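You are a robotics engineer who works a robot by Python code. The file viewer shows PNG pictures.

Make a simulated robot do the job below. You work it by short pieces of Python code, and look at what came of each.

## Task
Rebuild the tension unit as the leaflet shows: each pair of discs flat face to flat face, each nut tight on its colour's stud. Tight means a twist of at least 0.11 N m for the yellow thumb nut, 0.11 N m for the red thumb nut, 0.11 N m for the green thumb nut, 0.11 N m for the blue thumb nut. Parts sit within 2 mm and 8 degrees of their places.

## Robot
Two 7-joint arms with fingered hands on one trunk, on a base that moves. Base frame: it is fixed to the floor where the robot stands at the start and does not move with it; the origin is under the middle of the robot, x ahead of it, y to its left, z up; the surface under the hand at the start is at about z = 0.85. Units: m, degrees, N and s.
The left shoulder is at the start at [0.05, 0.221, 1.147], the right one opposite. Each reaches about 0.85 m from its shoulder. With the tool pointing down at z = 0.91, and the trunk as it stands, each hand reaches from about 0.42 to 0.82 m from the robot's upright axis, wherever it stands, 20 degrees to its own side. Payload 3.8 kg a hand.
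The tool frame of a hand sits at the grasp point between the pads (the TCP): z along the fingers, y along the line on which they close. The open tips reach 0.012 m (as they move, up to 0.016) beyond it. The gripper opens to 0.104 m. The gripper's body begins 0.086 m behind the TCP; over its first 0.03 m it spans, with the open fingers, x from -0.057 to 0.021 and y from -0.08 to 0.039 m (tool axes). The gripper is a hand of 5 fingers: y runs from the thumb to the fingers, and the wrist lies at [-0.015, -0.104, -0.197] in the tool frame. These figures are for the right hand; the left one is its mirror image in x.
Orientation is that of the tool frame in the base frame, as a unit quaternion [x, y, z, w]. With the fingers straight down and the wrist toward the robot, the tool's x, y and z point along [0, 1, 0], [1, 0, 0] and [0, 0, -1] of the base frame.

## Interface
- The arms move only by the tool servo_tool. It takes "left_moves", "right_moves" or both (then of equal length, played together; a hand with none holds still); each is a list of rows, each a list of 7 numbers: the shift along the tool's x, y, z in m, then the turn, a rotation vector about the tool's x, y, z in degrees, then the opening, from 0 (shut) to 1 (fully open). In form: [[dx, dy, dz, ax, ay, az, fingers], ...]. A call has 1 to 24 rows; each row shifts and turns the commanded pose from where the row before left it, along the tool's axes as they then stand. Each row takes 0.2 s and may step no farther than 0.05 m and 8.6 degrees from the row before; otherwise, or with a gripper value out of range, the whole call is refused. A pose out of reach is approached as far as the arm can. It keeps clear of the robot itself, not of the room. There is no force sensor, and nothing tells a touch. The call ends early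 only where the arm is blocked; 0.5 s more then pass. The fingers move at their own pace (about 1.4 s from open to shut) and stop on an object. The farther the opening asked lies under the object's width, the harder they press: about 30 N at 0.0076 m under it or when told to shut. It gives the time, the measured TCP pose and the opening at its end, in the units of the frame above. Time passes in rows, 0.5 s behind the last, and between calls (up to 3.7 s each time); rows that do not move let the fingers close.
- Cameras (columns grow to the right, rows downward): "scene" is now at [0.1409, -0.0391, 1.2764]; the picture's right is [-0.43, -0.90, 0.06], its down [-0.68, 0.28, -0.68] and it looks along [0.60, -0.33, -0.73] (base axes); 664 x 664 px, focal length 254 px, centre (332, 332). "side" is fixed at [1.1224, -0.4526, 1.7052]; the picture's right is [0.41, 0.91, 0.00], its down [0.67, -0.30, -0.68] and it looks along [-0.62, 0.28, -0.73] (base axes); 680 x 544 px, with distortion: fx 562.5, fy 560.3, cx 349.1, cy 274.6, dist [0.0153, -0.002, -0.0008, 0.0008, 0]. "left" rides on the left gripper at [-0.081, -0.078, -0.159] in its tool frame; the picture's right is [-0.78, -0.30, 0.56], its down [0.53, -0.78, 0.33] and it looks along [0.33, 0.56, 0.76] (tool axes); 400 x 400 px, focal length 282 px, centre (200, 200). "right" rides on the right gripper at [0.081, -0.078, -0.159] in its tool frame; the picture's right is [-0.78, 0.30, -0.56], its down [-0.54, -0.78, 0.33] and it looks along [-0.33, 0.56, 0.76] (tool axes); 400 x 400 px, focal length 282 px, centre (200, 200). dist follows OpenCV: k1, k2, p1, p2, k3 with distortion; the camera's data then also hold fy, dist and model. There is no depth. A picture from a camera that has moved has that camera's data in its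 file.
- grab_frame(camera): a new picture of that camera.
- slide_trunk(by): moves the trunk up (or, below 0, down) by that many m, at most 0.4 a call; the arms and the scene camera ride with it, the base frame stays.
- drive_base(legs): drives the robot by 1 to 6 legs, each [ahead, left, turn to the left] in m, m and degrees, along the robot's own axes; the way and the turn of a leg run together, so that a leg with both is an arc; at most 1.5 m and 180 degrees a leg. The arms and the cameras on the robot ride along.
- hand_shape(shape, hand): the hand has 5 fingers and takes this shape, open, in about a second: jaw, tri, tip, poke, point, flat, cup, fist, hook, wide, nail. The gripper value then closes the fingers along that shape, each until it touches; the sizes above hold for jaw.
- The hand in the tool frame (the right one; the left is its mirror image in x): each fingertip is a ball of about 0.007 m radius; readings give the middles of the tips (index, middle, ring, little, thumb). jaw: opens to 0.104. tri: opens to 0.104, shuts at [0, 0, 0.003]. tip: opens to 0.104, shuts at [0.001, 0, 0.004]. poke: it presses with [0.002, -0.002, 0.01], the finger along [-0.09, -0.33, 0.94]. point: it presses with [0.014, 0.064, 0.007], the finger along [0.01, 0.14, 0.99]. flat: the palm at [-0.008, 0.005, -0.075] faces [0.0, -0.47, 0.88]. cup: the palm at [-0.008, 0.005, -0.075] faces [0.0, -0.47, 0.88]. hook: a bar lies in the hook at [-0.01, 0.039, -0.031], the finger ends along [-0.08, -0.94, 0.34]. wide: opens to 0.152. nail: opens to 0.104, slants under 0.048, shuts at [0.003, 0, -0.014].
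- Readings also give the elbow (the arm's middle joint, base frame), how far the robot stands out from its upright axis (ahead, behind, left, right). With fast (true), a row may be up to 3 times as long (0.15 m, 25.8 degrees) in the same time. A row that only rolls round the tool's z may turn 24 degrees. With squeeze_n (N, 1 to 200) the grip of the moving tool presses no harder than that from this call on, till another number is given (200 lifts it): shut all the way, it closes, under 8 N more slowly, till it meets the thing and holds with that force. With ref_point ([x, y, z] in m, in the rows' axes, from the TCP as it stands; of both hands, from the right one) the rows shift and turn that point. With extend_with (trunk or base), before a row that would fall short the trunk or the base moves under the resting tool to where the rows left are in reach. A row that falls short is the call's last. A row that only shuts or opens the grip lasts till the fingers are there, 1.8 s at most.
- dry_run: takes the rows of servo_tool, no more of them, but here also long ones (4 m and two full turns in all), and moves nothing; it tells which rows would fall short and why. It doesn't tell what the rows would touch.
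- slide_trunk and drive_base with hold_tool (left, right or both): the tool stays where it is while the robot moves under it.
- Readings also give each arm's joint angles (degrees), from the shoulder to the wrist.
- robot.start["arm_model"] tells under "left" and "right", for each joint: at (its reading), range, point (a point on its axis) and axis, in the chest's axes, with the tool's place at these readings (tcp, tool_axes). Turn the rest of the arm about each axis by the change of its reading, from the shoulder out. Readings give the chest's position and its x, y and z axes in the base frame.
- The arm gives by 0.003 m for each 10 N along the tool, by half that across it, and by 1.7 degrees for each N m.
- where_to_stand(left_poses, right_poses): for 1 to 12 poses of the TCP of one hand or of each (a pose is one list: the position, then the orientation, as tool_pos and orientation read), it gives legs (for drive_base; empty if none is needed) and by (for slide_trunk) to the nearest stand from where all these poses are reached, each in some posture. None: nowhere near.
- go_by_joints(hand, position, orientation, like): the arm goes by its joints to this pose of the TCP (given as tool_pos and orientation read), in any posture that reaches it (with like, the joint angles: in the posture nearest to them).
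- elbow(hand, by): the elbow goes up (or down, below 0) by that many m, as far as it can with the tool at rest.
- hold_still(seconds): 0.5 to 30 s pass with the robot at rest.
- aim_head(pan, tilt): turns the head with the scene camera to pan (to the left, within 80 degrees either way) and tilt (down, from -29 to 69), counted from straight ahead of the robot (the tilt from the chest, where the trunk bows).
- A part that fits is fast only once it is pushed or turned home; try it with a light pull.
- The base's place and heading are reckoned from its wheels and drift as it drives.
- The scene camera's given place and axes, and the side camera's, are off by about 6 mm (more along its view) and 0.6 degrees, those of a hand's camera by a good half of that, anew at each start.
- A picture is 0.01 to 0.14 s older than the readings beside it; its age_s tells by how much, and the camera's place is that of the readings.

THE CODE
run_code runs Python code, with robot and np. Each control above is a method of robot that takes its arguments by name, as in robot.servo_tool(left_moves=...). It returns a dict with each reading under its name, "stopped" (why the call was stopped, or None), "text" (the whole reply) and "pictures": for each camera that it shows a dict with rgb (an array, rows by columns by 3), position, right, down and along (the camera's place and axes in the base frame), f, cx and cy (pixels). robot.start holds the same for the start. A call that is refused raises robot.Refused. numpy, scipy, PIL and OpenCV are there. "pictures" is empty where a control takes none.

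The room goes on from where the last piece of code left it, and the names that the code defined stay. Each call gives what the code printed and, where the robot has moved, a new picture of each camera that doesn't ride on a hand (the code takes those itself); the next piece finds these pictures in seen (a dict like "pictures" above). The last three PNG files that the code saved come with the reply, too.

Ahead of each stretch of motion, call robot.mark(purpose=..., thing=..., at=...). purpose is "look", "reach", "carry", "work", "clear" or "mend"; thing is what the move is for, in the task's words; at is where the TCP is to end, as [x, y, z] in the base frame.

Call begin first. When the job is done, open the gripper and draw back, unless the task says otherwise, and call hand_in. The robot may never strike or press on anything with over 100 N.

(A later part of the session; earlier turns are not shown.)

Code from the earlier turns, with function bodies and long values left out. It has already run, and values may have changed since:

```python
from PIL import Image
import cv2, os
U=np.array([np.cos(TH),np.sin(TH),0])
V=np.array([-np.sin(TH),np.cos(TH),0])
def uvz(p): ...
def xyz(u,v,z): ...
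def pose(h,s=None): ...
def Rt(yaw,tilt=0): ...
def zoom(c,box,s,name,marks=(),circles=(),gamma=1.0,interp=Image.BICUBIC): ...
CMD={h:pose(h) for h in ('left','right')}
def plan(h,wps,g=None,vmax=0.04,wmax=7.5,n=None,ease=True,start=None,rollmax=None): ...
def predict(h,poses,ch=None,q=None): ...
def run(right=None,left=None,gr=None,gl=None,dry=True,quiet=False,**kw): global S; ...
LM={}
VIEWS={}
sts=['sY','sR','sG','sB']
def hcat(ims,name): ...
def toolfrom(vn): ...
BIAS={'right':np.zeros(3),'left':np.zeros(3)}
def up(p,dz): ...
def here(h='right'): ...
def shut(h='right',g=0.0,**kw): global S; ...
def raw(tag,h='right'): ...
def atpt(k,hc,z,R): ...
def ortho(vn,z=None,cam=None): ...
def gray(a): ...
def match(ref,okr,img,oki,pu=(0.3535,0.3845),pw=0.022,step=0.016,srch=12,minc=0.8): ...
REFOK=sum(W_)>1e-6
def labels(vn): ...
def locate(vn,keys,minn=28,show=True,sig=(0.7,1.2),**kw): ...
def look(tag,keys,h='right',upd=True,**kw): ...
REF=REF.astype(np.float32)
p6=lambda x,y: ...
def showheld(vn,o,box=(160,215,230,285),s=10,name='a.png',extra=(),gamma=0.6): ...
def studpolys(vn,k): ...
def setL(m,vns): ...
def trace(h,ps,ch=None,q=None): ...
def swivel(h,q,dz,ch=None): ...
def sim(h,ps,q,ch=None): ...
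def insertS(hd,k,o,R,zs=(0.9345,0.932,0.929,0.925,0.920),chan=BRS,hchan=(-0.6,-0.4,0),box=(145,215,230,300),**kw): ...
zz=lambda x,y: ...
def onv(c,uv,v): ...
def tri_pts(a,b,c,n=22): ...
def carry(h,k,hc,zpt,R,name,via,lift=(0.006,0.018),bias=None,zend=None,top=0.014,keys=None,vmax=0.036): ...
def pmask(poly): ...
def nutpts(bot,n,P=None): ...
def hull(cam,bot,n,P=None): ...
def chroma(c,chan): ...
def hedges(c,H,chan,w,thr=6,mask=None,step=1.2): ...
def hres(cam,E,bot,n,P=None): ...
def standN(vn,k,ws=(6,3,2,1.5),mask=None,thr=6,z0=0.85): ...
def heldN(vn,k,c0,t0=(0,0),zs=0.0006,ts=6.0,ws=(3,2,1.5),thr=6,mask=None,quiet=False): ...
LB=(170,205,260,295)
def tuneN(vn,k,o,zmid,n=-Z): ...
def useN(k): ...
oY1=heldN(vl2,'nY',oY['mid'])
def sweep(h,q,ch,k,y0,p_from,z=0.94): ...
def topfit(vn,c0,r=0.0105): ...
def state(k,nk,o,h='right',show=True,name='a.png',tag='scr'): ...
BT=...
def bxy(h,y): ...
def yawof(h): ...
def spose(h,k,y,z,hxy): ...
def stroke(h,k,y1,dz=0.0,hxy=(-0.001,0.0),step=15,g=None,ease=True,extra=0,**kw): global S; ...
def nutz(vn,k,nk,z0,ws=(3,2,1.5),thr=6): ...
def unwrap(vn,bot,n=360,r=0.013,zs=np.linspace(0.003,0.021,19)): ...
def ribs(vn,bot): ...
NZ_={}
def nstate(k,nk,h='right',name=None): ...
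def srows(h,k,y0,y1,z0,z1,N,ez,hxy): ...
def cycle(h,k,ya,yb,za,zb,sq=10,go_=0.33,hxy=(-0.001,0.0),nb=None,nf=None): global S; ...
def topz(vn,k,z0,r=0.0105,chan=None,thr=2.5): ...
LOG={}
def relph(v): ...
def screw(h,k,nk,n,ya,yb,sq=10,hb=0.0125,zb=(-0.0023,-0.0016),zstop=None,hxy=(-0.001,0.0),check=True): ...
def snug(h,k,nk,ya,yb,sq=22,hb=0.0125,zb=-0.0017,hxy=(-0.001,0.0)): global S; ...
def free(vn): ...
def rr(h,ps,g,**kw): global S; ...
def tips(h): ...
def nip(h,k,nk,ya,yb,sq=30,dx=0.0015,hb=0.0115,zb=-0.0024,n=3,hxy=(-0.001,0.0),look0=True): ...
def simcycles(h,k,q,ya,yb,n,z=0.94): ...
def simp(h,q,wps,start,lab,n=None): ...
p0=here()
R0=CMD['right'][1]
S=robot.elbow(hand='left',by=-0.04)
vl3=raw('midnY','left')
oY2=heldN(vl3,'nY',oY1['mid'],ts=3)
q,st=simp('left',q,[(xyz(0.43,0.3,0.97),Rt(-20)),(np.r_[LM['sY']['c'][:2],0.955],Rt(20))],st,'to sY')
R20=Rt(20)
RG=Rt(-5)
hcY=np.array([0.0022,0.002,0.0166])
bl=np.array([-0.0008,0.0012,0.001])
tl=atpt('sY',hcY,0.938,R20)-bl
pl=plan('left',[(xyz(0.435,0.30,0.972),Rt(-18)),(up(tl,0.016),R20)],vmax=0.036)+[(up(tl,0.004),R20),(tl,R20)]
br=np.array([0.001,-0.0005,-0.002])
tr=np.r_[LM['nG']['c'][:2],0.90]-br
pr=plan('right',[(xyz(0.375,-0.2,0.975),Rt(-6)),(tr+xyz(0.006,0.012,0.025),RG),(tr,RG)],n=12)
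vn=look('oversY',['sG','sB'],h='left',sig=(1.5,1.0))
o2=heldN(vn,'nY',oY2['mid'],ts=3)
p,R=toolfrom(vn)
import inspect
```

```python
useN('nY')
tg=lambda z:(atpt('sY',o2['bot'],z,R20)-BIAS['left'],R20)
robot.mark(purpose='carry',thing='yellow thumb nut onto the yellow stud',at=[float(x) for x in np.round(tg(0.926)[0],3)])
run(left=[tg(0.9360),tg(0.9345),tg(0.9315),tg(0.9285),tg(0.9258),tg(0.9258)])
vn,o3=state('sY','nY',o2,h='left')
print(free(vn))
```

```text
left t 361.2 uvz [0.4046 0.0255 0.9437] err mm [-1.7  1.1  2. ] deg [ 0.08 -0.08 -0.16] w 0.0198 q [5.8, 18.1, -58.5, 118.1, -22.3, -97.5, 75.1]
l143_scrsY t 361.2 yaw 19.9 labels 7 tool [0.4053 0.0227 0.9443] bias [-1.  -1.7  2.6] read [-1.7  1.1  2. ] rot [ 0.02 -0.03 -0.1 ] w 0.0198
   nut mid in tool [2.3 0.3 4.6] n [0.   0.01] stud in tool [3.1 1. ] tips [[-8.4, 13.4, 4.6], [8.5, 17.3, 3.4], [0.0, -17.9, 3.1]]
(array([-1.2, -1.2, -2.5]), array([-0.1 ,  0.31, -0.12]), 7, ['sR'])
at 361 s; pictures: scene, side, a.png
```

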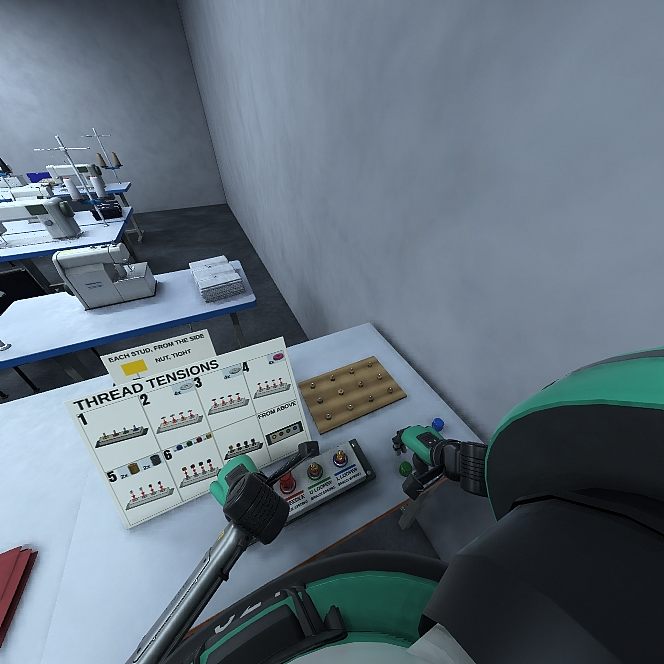

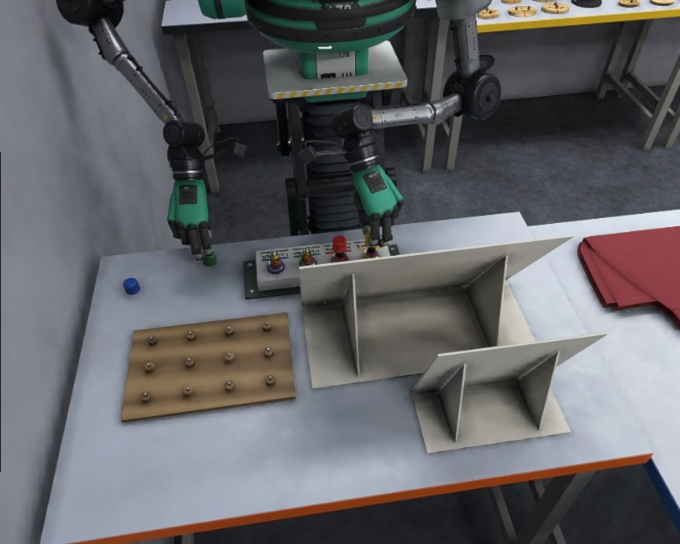

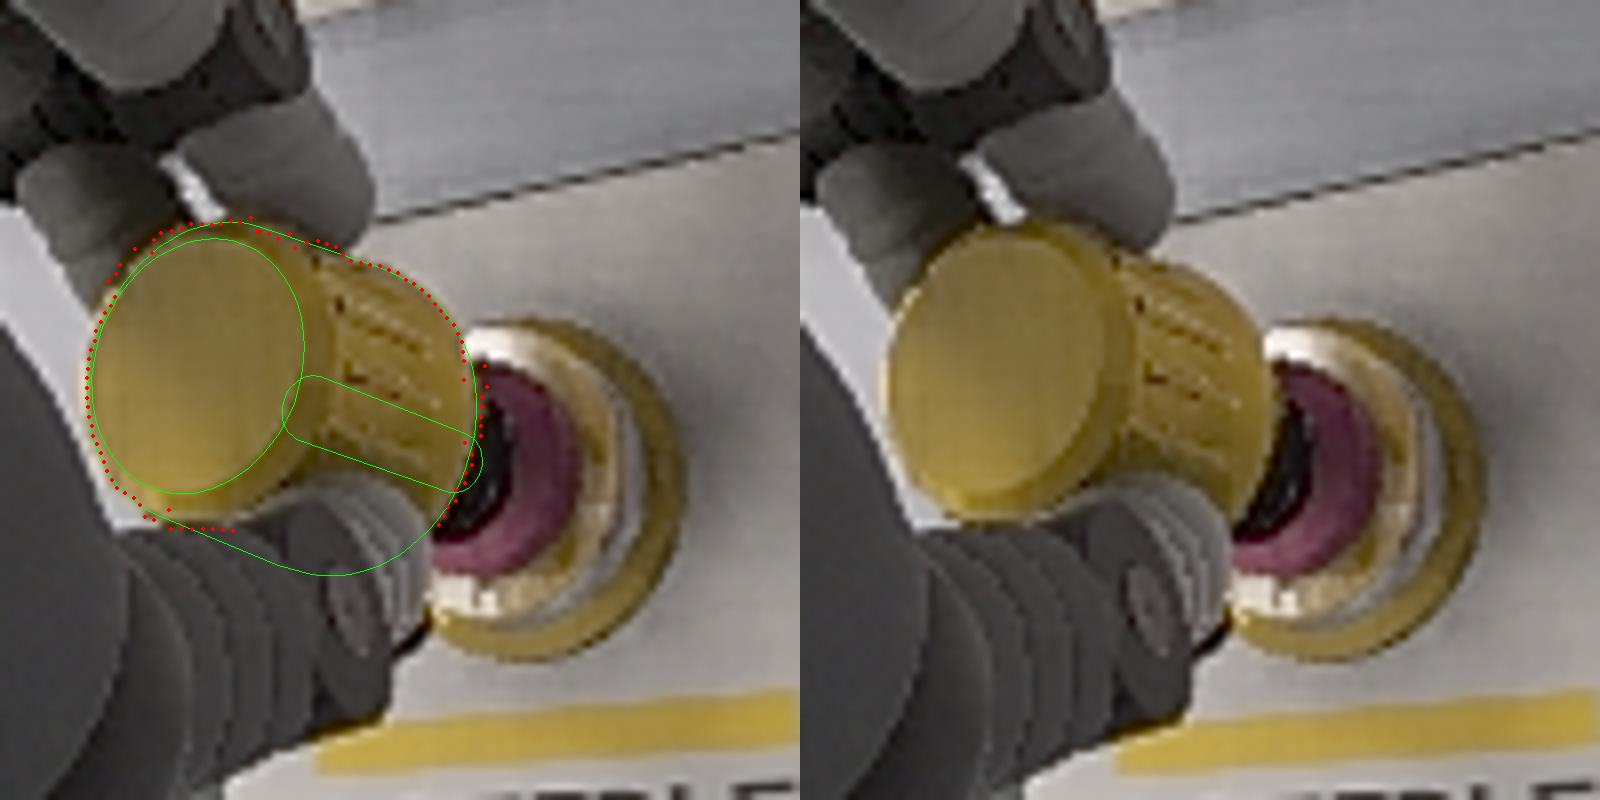

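```python
BT['left']=[(-200,-0.8,0.0),(-50,-0.8,0.0),(20,-0.8,-0.8)]
HY=(0.0023,0.0004)
print(uvz(CMD['left'][0]),uvz(spose('left','sY',20,CMD['left'][0][2],HY)[0]))
robot.mark(purpose='work',thing='screw the yellow thumb nut down',at=[float(x) for x in np.round(np.r_[LM['sY']['c'][:2],0.939],3)])
stroke('left','sY',-70,dz=-0.0007,hxy=HY,extra=1)
vn,o3=state('sY','nY',o2,h='left')
print(free(vn),S['left_joint angles'])
```

```text
[0.4063 0.0244 0.9417] [0.4064 0.0244 0.9417]
l144_scrsY t 363.1 yaw -69.4 labels 15 tool [0.402  0.0261 0.9441] bias [-1.7  0.6  3.1] read [-1.8  1.   2.7] rot [-0.11 -0.17  0.61] w 0.0204
   nut mid in tool [1.9 0.4 4.6] n [-0.    0.03] stud in tool [2.9 1.2] tips [[-8.9, 14.9, 3.7], [8.5, 17.3, 3.4], [0.0, -17.9, 3.1]]
(array([-1.5, -1.1, -3.1]), array([-0.18, -0.34,  0.62]), 15, ['sR', 'sG', 'sB']) [32.0, 47.2, -69.7, 118.7, 48.4, -48.8, -5.4]
at 363 s; pictures: scene, side, a.png
```

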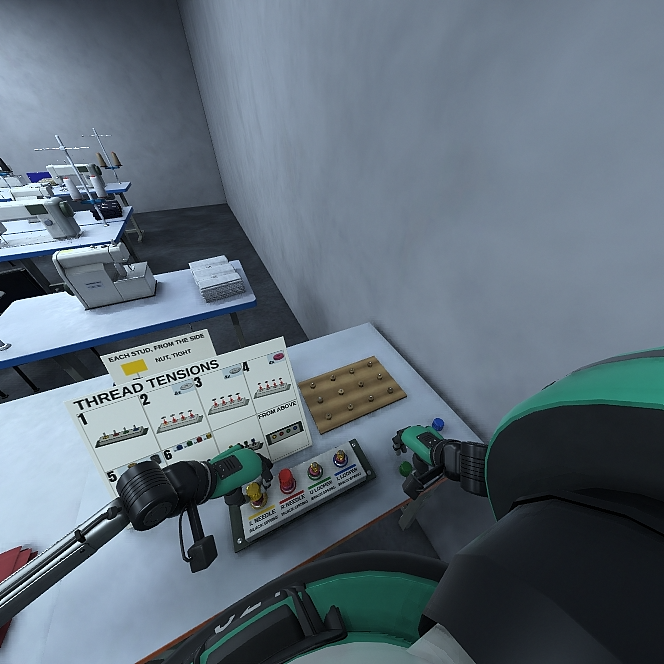

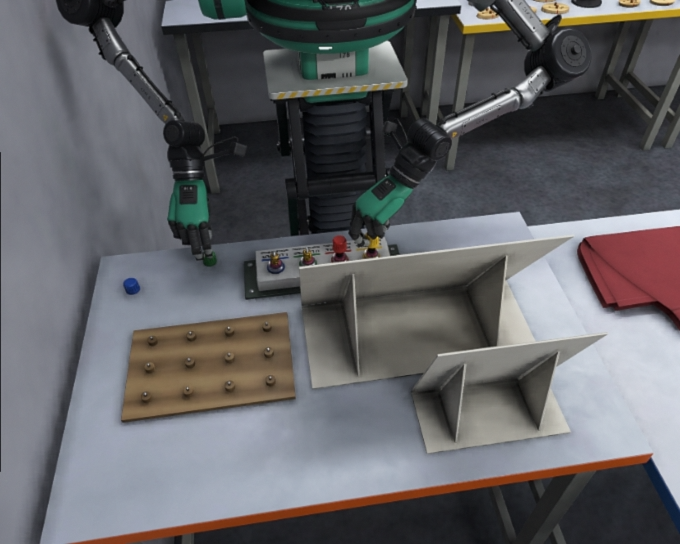

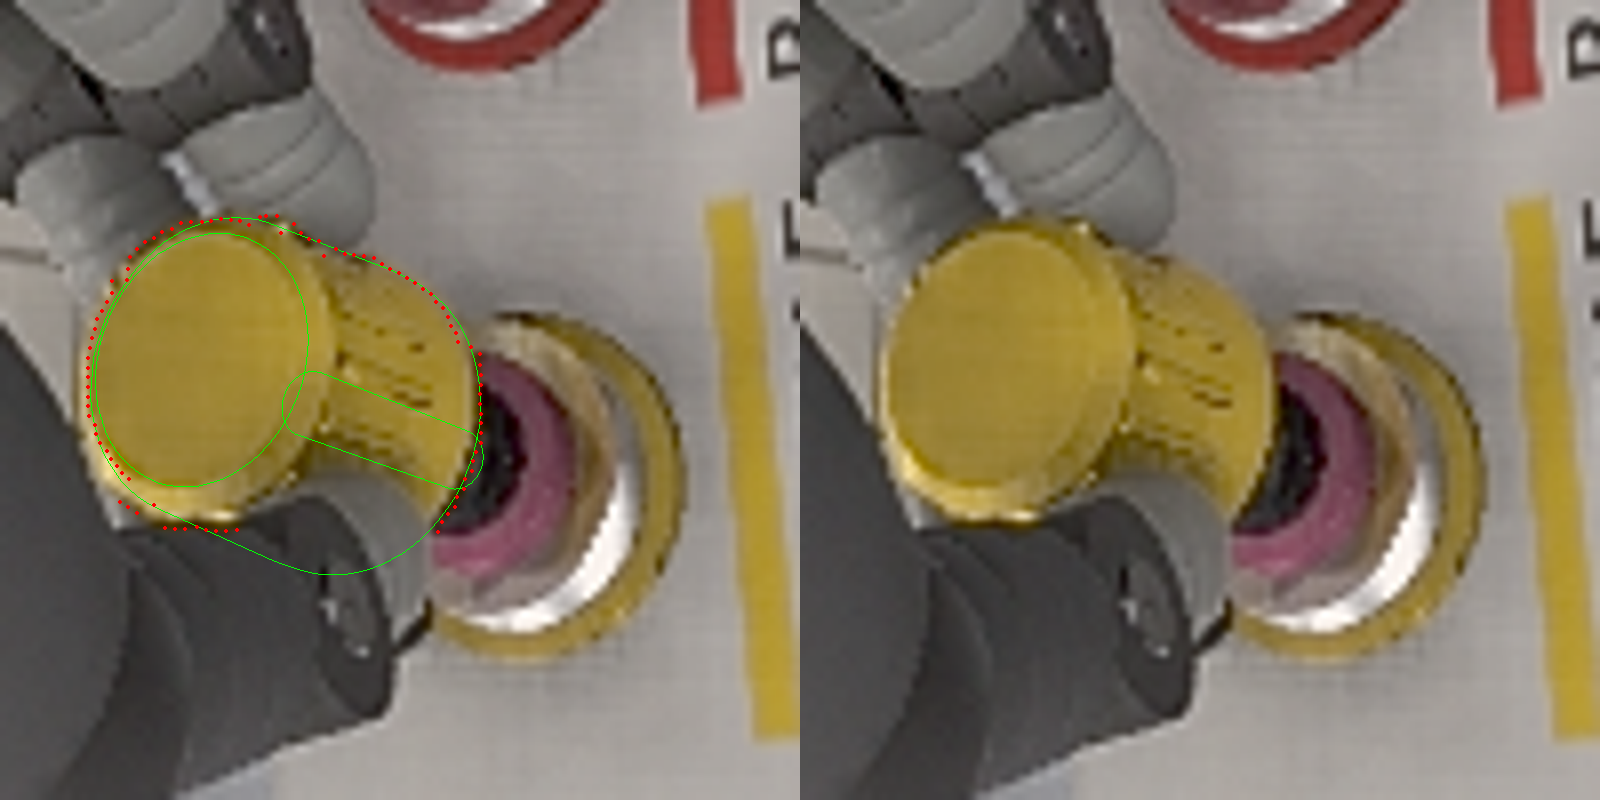

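```python
BT['left']=[(-200,-1.2,0.5),(-70,-1.4,0.4),(20,-0.8,-1.0)]
stroke('left','sY',-195,dz=-0.0005,hxy=HY,extra=1)
vn,o3=state('sY','nY',o2,h='left')
print(free(vn),S['left_joint angles'],S['left_elbow'] if 'left_elbow' in S else [k for k in S])
NZ_['sY']=0.9272
v,im=nstate('sY','nY','left')
```

```text
l145_scrsY t 365.6 yaw 165.2 labels 4 tool [0.4083 0.0286 0.9426] bias [1.  1.1 2.1] read [-0.4  1.3  2.7] rot [ 0.15 -0.15  0.21] w 0.0195
   nut mid in tool [2.7 1.6 4.6] n [0.02 0.02] stud in tool [3.5 2.3] tips [[-9.7, 15.5, 3.6], [9.1, 18.3, 3.6], [1.4, -17.1, 2.8]]
(array([-1.3, -0.4, -2.7]), array([ 0.15, -0.5 ,  0.23]), 4, ['sR', 'sG', 'sB']) [58.7, 14.9, -87.7, 79.2, 89.7, -102.4, -128.6] [0.4083, 0.1683, 1.2177]
l146_scrsY t 365.6 yaw 165.2 lab 4 toolz 0.9424 bias [0.8 1.2 2. ] rot [ 0.1  -0.14  0.25] w 0.0195 | nut z 0.9262 side 0.2 rib 7.8 rel 0.0 amp 5.7 stud in tool [3.5 2.2]
at 366 s; pictures: scene, side, a.png
```

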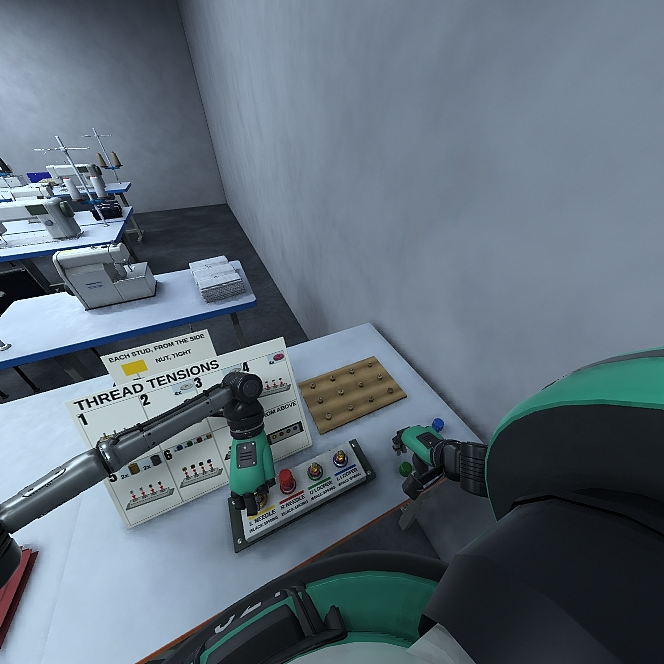

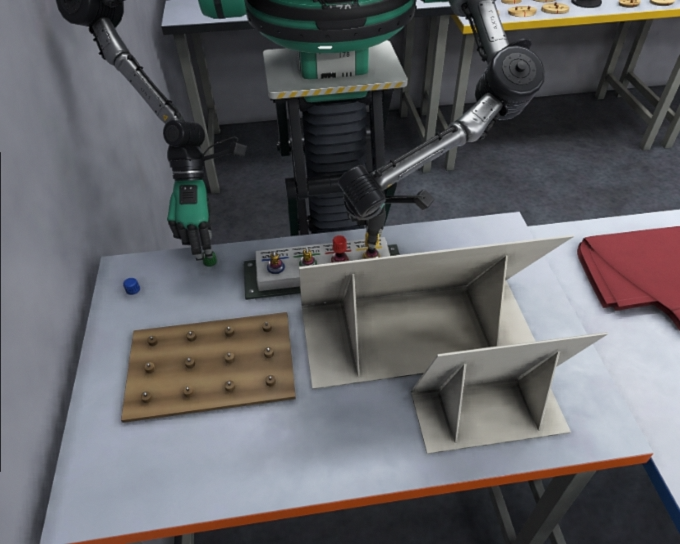

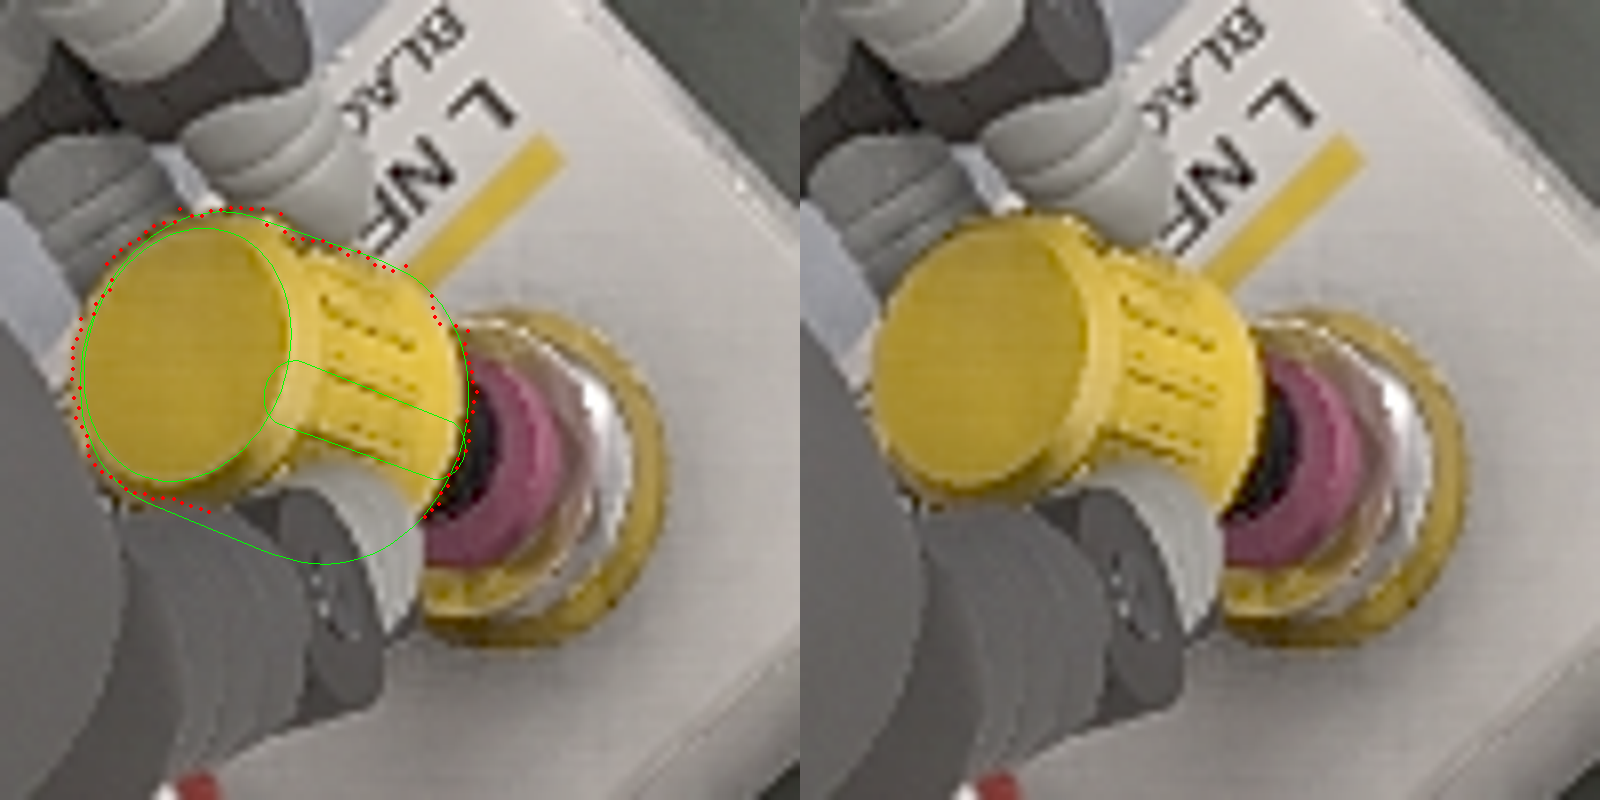

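```python
shut('left',0.33)
v1,i1=nstate('sY','nY','left');print(free(v1))
zc=NZ_['sY']+0.0125+0.0035-0.0003
ps=srows('left','sY',-195,20,CMD['left'][0][2],zc,10,0.17,(0.0015,0.0005))
print(predict('left',ps))
rr('left',ps+[ps[-1]],0.33)
v2,i2=nstate('sY','nY','left');print(free(v2),S['left_joint angles'])
hcat([i1,i2]).save('a.png')
```

```text
t 367.1 w 0.0331 [-0.0081, 0.0243, 0.0032] [0.0091, 0.0256, 0.0044] [-0.0001, -0.0254, 0.0033] None
l147_scrsY t 367.1 yaw 165.1 lab 4 toolz 0.9416 bias [1.  1.5 1.1] rot [ 0.05 -0.19  0.06] w 0.0331 | nut z 0.9267 side -0.1 rib 7.6 rel 0.0 amp 5.8 stud in tool [3.8 2.3]
(array([-1.6, -0.1, -1.4]), array([-0.07, -0.62,  0.1 ]), 4, ['sG', 'sB'])
(array([  8.,  19., -60., 117., -20., -98.,  77.]), np.float64(0.0001), (np.float64(0.041), 'wrist'))
l148_scrsY t 370.4 yaw 19.9 lab 7 toolz 0.9440 bias [ 0.9 -0.8  1.6] rot [-0.04 -0.21 -0.12] w 0.034 | nut z 0.9261 side 0.3 rib 6.7 rel 9.3 amp 3.4 stud in tool [ 1.9 -1.2]
(array([-1.1,  0.6, -1.7]), array([-0.08, -0.24, -0.12]), 7, []) [2.2, 16.2, -55.3, 117.9, -25.4, -95.5, 71.8]
Traceback (most recent call last):
  File "code181", line 8, in <module>
    hcat([i1,i2]).save('a.png')
    ~~~~^^^^^^^^^
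TypeError: hcat() missing 1 required positional argument: 'name'
at 370 s; pictures: scene, side
```

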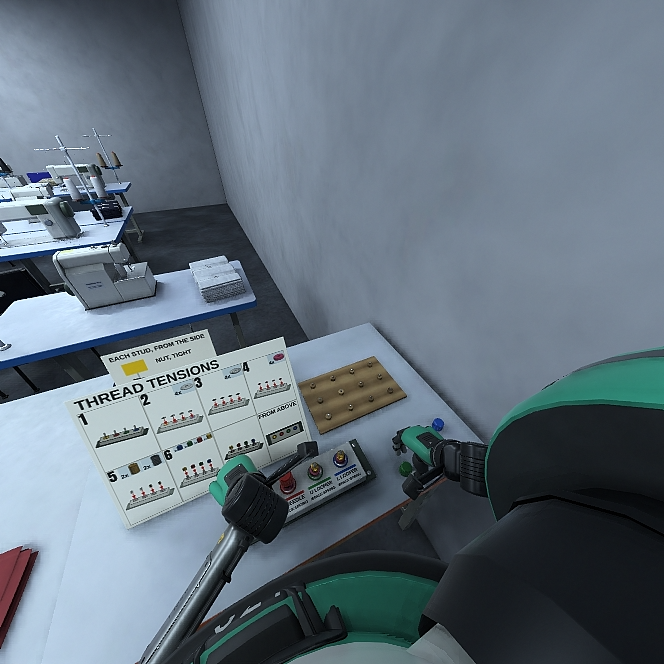

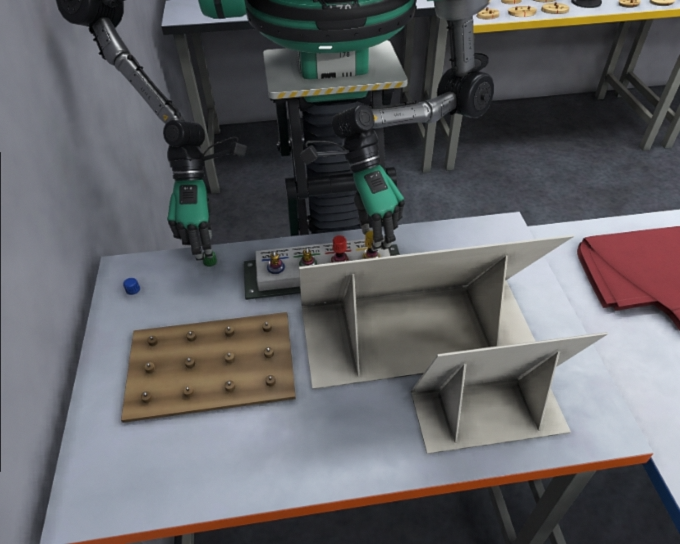

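```python
hcat([i1,i2],'a.png')
```

```text
at 370 s; pictures: a.png
```

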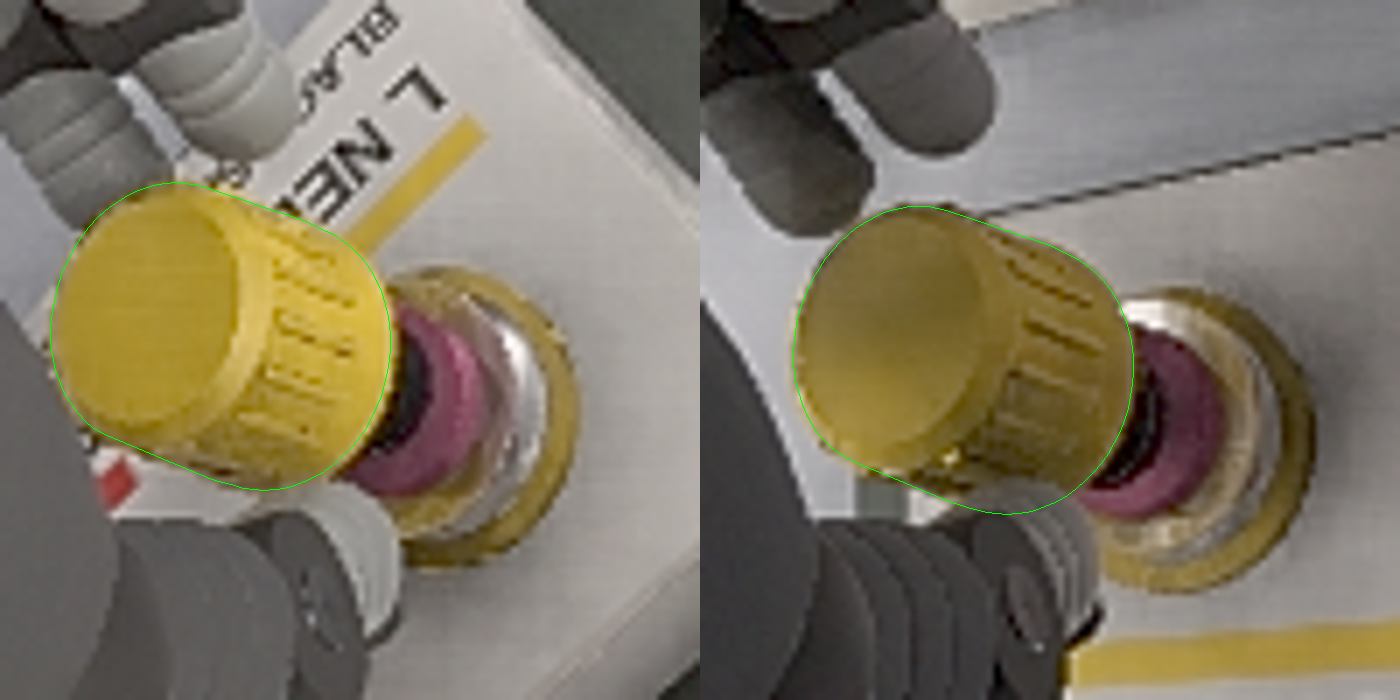

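```python
BT['left']=[(-200,0.8,1.3),(-70,-0.6,0.5),(20,0.5,-0.8)]
HY=(0.0015,0.0003)
z0=CMD['left'][0][2]
pa=spose('left','sY',20,z0-0.0008,HY)
ps=[pa,pa]+srows('left','sY',20,-195,z0-0.0008,z0-0.0014,14,0.4,HY)
print(predict('left',ps))
rr('left',ps,[0.33]+[0.0]*15,squeeze_n=10)
v,im=nstate('sY','nY','left');print(tips('left'),S['left_joint angles'])
screw('left','sY','nY',2,20,-195,zb=(0.0015,0.0011),hxy=HY,check=False)
```

```text
(array([  58.,   14.,  -87.,   78.,   89., -103., -128.]), np.float64(0.0001), (np.float64(0.042), 'wrist'))
l149_scrsY t 374.5 yaw 164.9 lab 4 toolz 0.9425 bias [0.9 0.7 1.5] rot [-0.06  0.03 -0.06] w 0.0176 | nut z 0.9263 side 0.1 rib 20.2 rel 12.7 amp 7.7 stud in tool [1.  0.6]
[[-8.6, 14.8, 5.1], [9.0, 15.1, 3.9], [-0.3, -18.9, 3.0]] [56.3, 14.5, -84.7, 79.3, 87.1, -104.5, -128.4]
l150_scrsY t 381.6 yaw 165.2 lab 4 toolz 0.9415 bias [1.1 0.6 1.2] rot [ 0.1  -0.2   0.18] w 0.019 | nut z 0.9256 side -0.2 rib 9.2 rel 1.5 amp 6.1 stud in tool [0.9 0.8]
    dz -0.83 (-1.03) slip 1.3 [[-9.4, 16.3, 4.2], [7.5, 14.0, 3.9], [0.2, -18.0, 3.0]] [55.9, 14.4, -84.3, 79.3, 86.3, -104.7, -128.2]
l151_scrsY t 388.8 yaw 165.7 lab 4 toolz 0.9422 bias [2.  1.  2.6] rot [-0.09 -0.05  0.73] w 0.0186 | nut z 0.9254 side 0.0 rib 15.9 rel 7.7 amp 7.7 stud in tool [1.5 1.6]
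    dz -0.16 (-0.08) slip -3.8 [[-8.5, 14.8, 3.8], [10.5, 15.9, 3.8], [0.2, -18.0, 3.0]] [57.2, 14.5, -86.0, 79.1, 88.0, -103.4, -128.6]
at 389 s; pictures: scene, side, a.png
```

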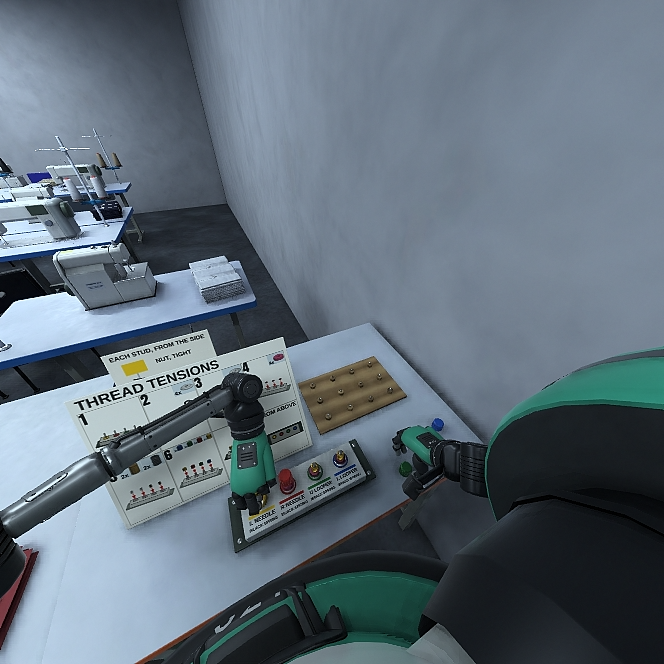

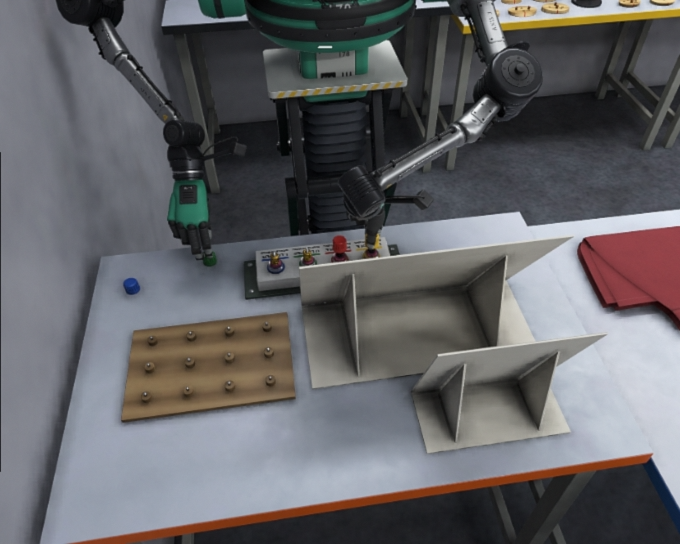

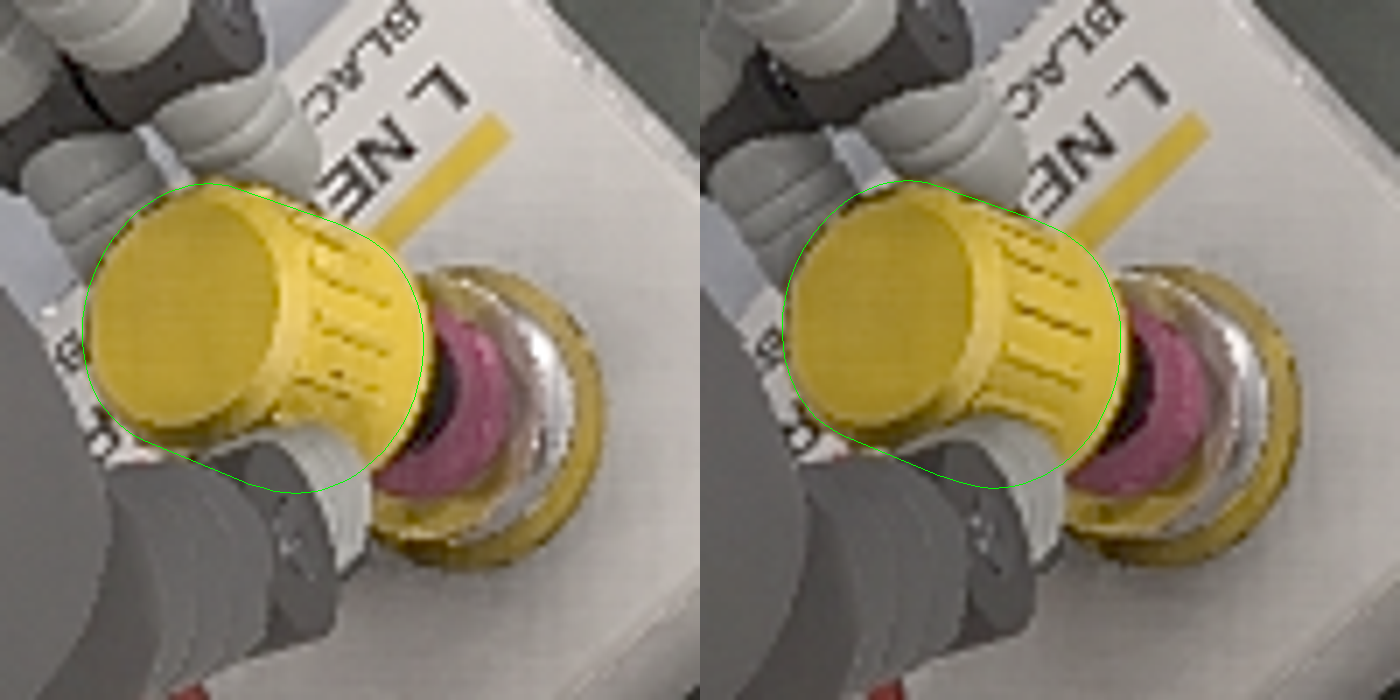

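```python
screw('left','sY','nY',2,20,-195,zb=(0.0015,0.0011),hxy=HY,check=False)
```

```text
l152_scrsY t 395.9 yaw 165.5 lab 4 toolz 0.9418 bias [1.3 1.7 2.4] rot [ 0.1  -0.1   0.52] w 0.0174 | nut z 0.9243 side -0.0 rib 4.3 rel 18.8 amp 6.9 stud in tool [2.1 0.8]
    dz -0.91 (-0.69) slip 1.1 [[-10.4, 13.0, 4.7], [8.7, 16.9, 3.4], [-0.7, -17.2, 3.1]] [56.3, 14.5, -84.7, 79.2, 86.9, -104.5, -128.1]
l153_scrsY t 403.4 yaw 165.0 lab 0 toolz 0.9397 bias [-2.5  1.5  1.4] rot [-0.18  0.09  0.02] w 0.0204 | nut z 0.9258 side 2.0 rib 14.3 rel 6.8 amp 6.5 stud in tool [ 0.9 -2.9]
    dz 1.23 (0.91) slip 0.5 [[-8.7, 13.8, 3.6], [8.0, 15.3, 4.2], [0.8, -20.3, 2.4]] [55.5, 14.5, -83.9, 79.0, 86.4, -104.5, -128.7]
at 403 s; pictures: scene, side, a.png
```

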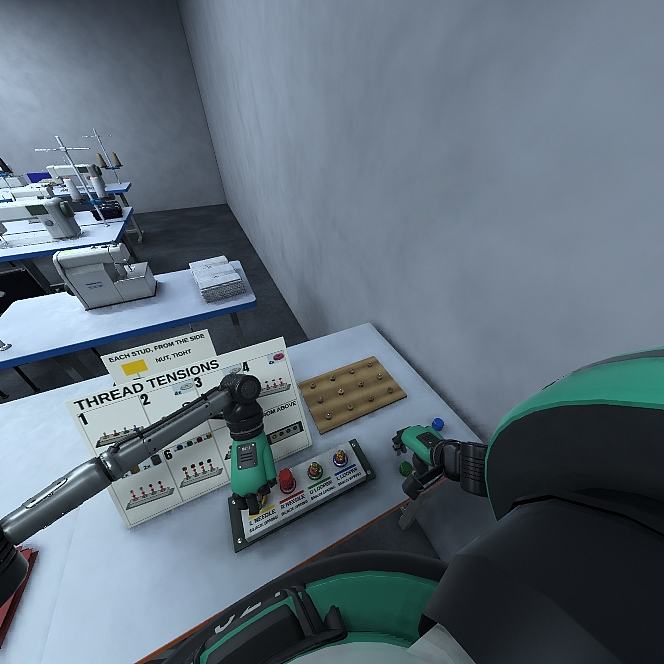

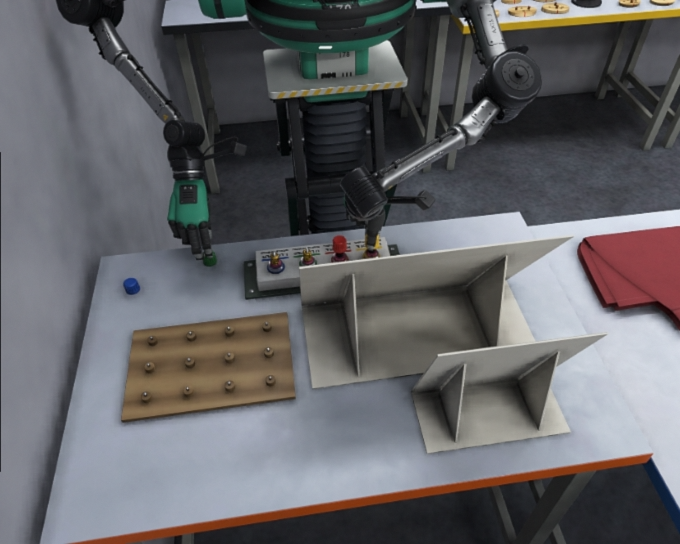

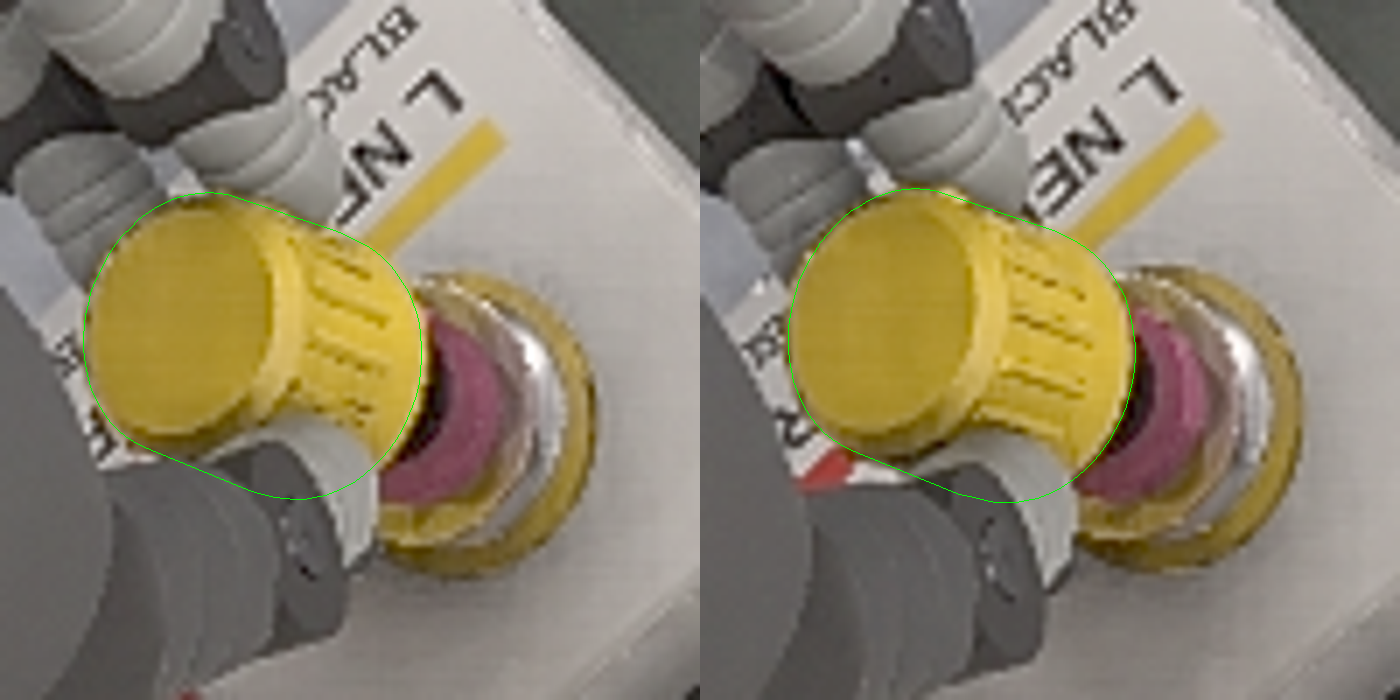

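```python
BIAS['left']=xyz(0.001,0.001,0.0015);NZ_['sY']=0.924
v,im=nstate('sY','nY','left');print(free(v),tips('left'))
Image.fromarray(VIEWS[v]['c']['rgb']).resize((1000,1000),Image.LANCZOS).save('b.png');im.save('a.png')
```

```text
l154_scrsY t 403.4 yaw 165.0 lab 0 toolz 0.9397 bias [-2.5  1.5  1.4] rot [-0.18  0.09  0.02] w 0.0204 | nut z 0.9258 side 2.0 rib 14.3 rel 6.8 amp 6.5 stud in tool [ 0.9 -2.9]
(array([-0.8,  2.8, -1.4]), array([-0.18,  0.09,  0.02]), 0, []) [[-8.7, 13.8, 3.6], [8.0, 15.3, 4.2], [0.8, -20.3, 2.4]]
at 403 s; pictures: b.png, a.png
```

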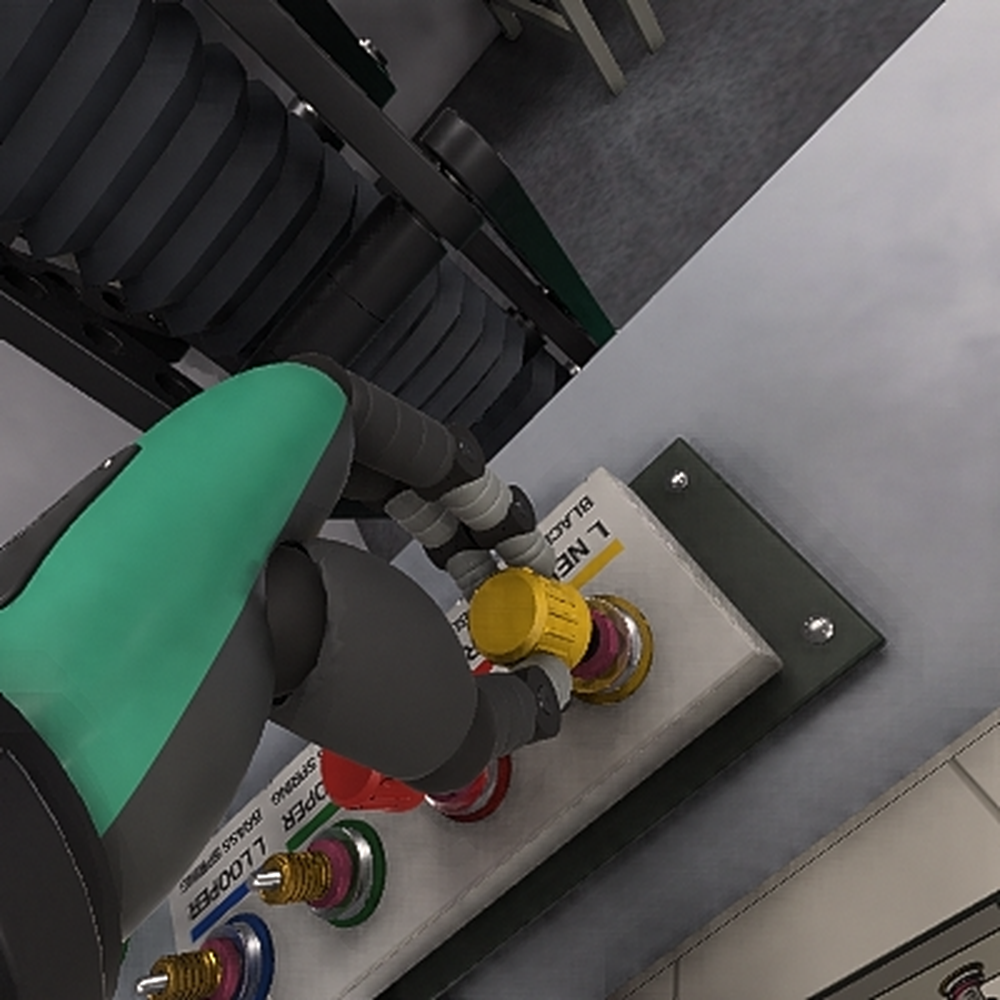

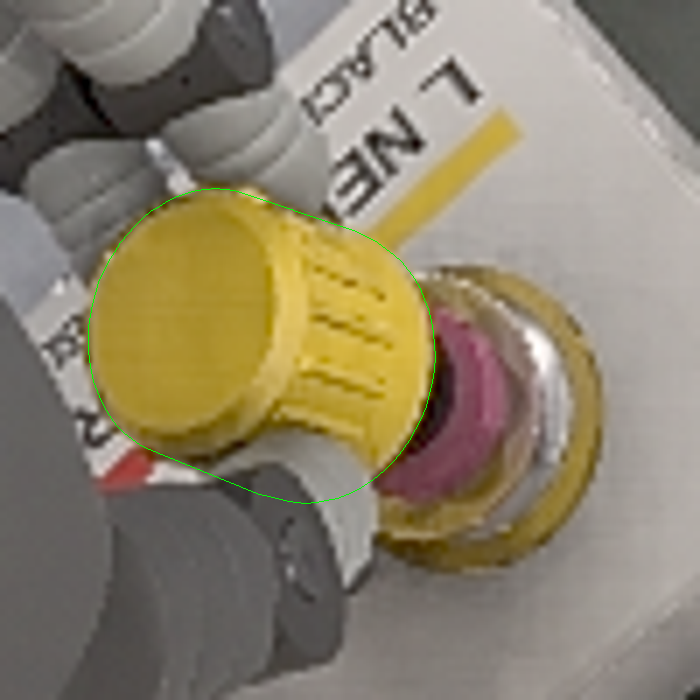

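```python
SEED={'left':np.zeros(6),'right':np.zeros(6)}
def look(tag,keys,h='right',upd=True,**kw):
    vn=raw(tag,h);b=locate(vn,keys,**kw)
    if len(VIEWS[vn]['pts'])<2 and any(k in sts for k in keys):
        for sd in (SEED[h],)+tuple(np.r_[a,b_,0,0,0,0] for a,b_ in ((2,0),(0,2),(-2,0),(0,-2),(3,-2),(3,2))):
            VIEWS[vn]['noise']=np.array(sd,float).copy();b=locate(vn,keys,**kw)
            if len(VIEWS[vn]['pts'])>=2: print('   seeded',sd);break
    if upd: BIAS[h]=b
    return vn
SEED['left']=np.array([1.4,-0.6,0,1,-0.8,2.])
NZ_['sY']=0.924
v,im=nstate('sY','nY','left');print(free(v),VIEWS[v]['noise']);im.save('a.png')
```

```text
l155_scrsY t 403.4 yaw 165.0 lab 0 toolz 0.9397 bias [-2.5  1.5  1.4] rot [-0.18  0.09  0.02] w 0.0204 | nut z 0.9259 side 2.0 rib 14.4 rel 6.9 amp 6.4 stud in tool [ 0.9 -2.9]
(array([-0.8,  2.8, -1.4]), array([-0.18,  0.09,  0.02]), 0, []) [0. 0. 0. 0. 0. 0.]
at 403 s; pictures: a.png
```

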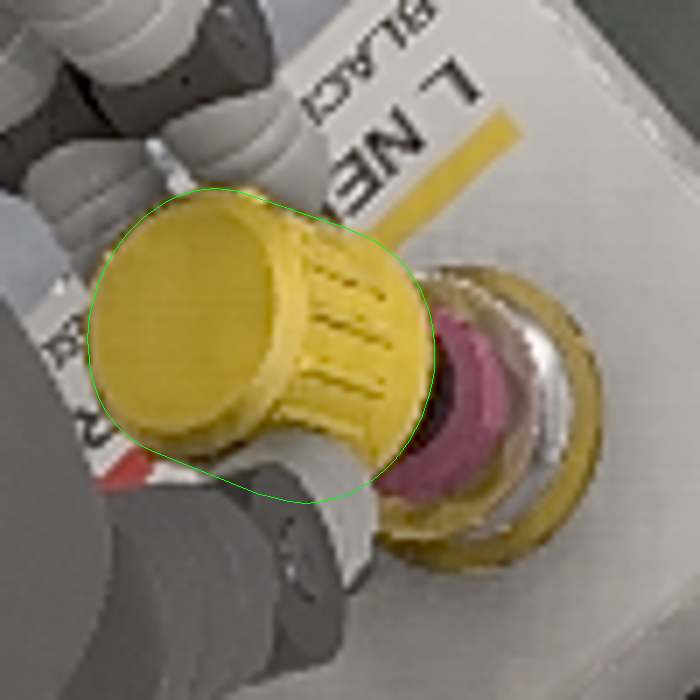

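```python
VIEWS[v]['noise']=SEED['left'].copy()
a,ok=ortho(v);a2,ok2=ortho('l152_scrsY')
print(a.shape,match(REF,REFOK,gray(a),ok),match(REF,REFOK,gray(a2),ok2))
Image.fromarray(np.vstack([np.clip(a,0,255).astype(np.uint8),np.clip(a2,0,255).astype(np.uint8)])).save('a.png')
```

```text
(150, 713, 3) [[ 0.3686  0.0376 -0.0006  0.0025  0.8896]] [[ 0.3686 -0.1868 -0.0001  0.      0.8953]
 [ 0.3686 -0.1704 -0.0001 -0.0001  0.9219]
 [ 0.3686 -0.1224 -0.0001 -0.      0.8687]
 [ 0.3686  0.0376  0.0001 -0.      0.8502]]
at 403 s; pictures: a.png
```

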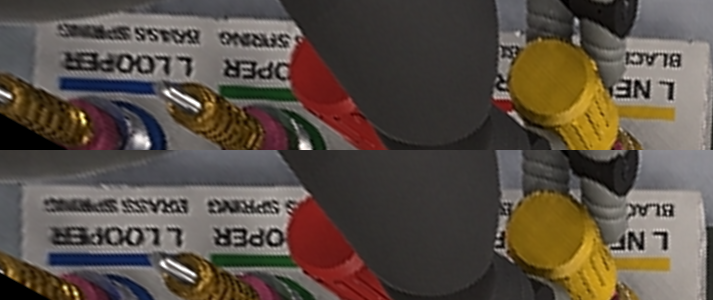

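```python
for rz in (-30,-20,20,30):
    for dx,dy in ((0,0),(2,0),(0,2),(-2,0),(0,-2)):
        VIEWS[v]['noise']=np.r_[1.4+dx,-0.6+dy,0,1,-0.8,rz];n=labels(v)
        if n>=3: print(rz,dx,dy,n);break
    if n>=3: break
locate(v,['sG','sB'],sig=(5,30))
r=robot.grab_frame(camera='left');print({k:r[k] for k in r if k not in('pictures','text')}); print({k:x for k,x in r['pictures']['left'].items() if k!='rgb'})
print(S['left_tool_pos'] if 'left_tool_pos' in S else S.keys())
```

```text
20 2 0 4
sG [ 0. -0.] 52 0.23 | sB [0.2 0.2] 36 0.22 | 
l155_scrsY labels 4 0.03 noise [ 0.7  4.6  0.7 -5.1 -3.1 47.4] tool [0.4055 0.0269 0.9402] bias [0.3 0.9 1.9] rot [-0.48 -0.09  2.74]
{'stopped': None, 'taken': ''}
{'position': array([ 0.5072, -0.048 ,  1.0968]), 'right': array([ 0.6451,  0.5177, -0.562 ]), 'down': array([ 0.3987, -0.8555, -0.3302]), 'along': array([-0.6518, -0.0111, -0.7583]), 'f': 281.6, 'cx': 200.0, 'cy': 200.0, 'age_s': 0.135}
[0.3956, -0.0797, 0.9397]
at 403 s; pictures: none, as the robot has not moved
```

```python
b,sdv=nutz(v,'sY','nY',0.924);print(b,sdv,ribs(v,b),topz(v,'sY',0.924+0.0232));VIEWS[v]['bot']=b;NZ_['sY']=b[2]
for n in ['l147_scrsY','l149_scrsY','l150_scrsY','l151_scrsY','l152_scrsY']: print(n,VIEWS[n]['bot'][2].round(4),topz(n,'sY',VIEWS[n]['bot'][2]+0.0232),ribs(n,VIEWS[n]['bot']))
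sv=[n for n in VIEWS if VIEWS[n]['typ']=='side'];print(sv)
A=VIEWS[sv[0]]['c']['rgb'];B=seen['side']['rgb']
hcat([Image.fromarray(x[225:310,230:410]).resize((900,425),Image.LANCZOS) for x in (A,B)],'a.png')
print(cv2.phaseCorrelate(gray(A[255:302,240:300].astype(np.float32)),gray(B[255:302,240:300].astype(np.float32))))
```

```text
[ 0.3976 -0.0818  0.9246] 0.1011253330237454 (np.float64(17.222422175602468), np.float64(6.2265209461760085)) (array([947.11,  -0.14]), 60, np.float64(0.24))
l147_scrsY 0.9267 (array([949.37,  -0.36]), 59, np.float64(0.22)) (np.float64(7.562054221884822), np.float64(5.753090595642804))
l149_scrsY 0.9263 (array([948.71,  -0.23]), 60, np.float64(0.21)) (np.float64(20.156447267363035), np.float64(7.719853870882787))
l150_scrsY 0.9256 (array([947.68,  -0.21]), 60, np.float64(0.19)) (np.float64(9.189107170240465), np.float64(6.068353091327191))
l151_scrsY 0.9254 (array([947.6 ,  -0.52]), 60, np.float64(0.22)) (np.float64(15.946358258628827), np.float64(7.684196622874291))
l152_scrsY 0.9243 (array([946.91,  -0.52]), 59, np.float64(0.19)) (np.float64(4.293720296158761), np.float64(6.878147482046064))
['side']
((-0.11236839758208461, 0.03730921910018381), 0.7722981870174408)
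at 403 s; pictures: a.png
```

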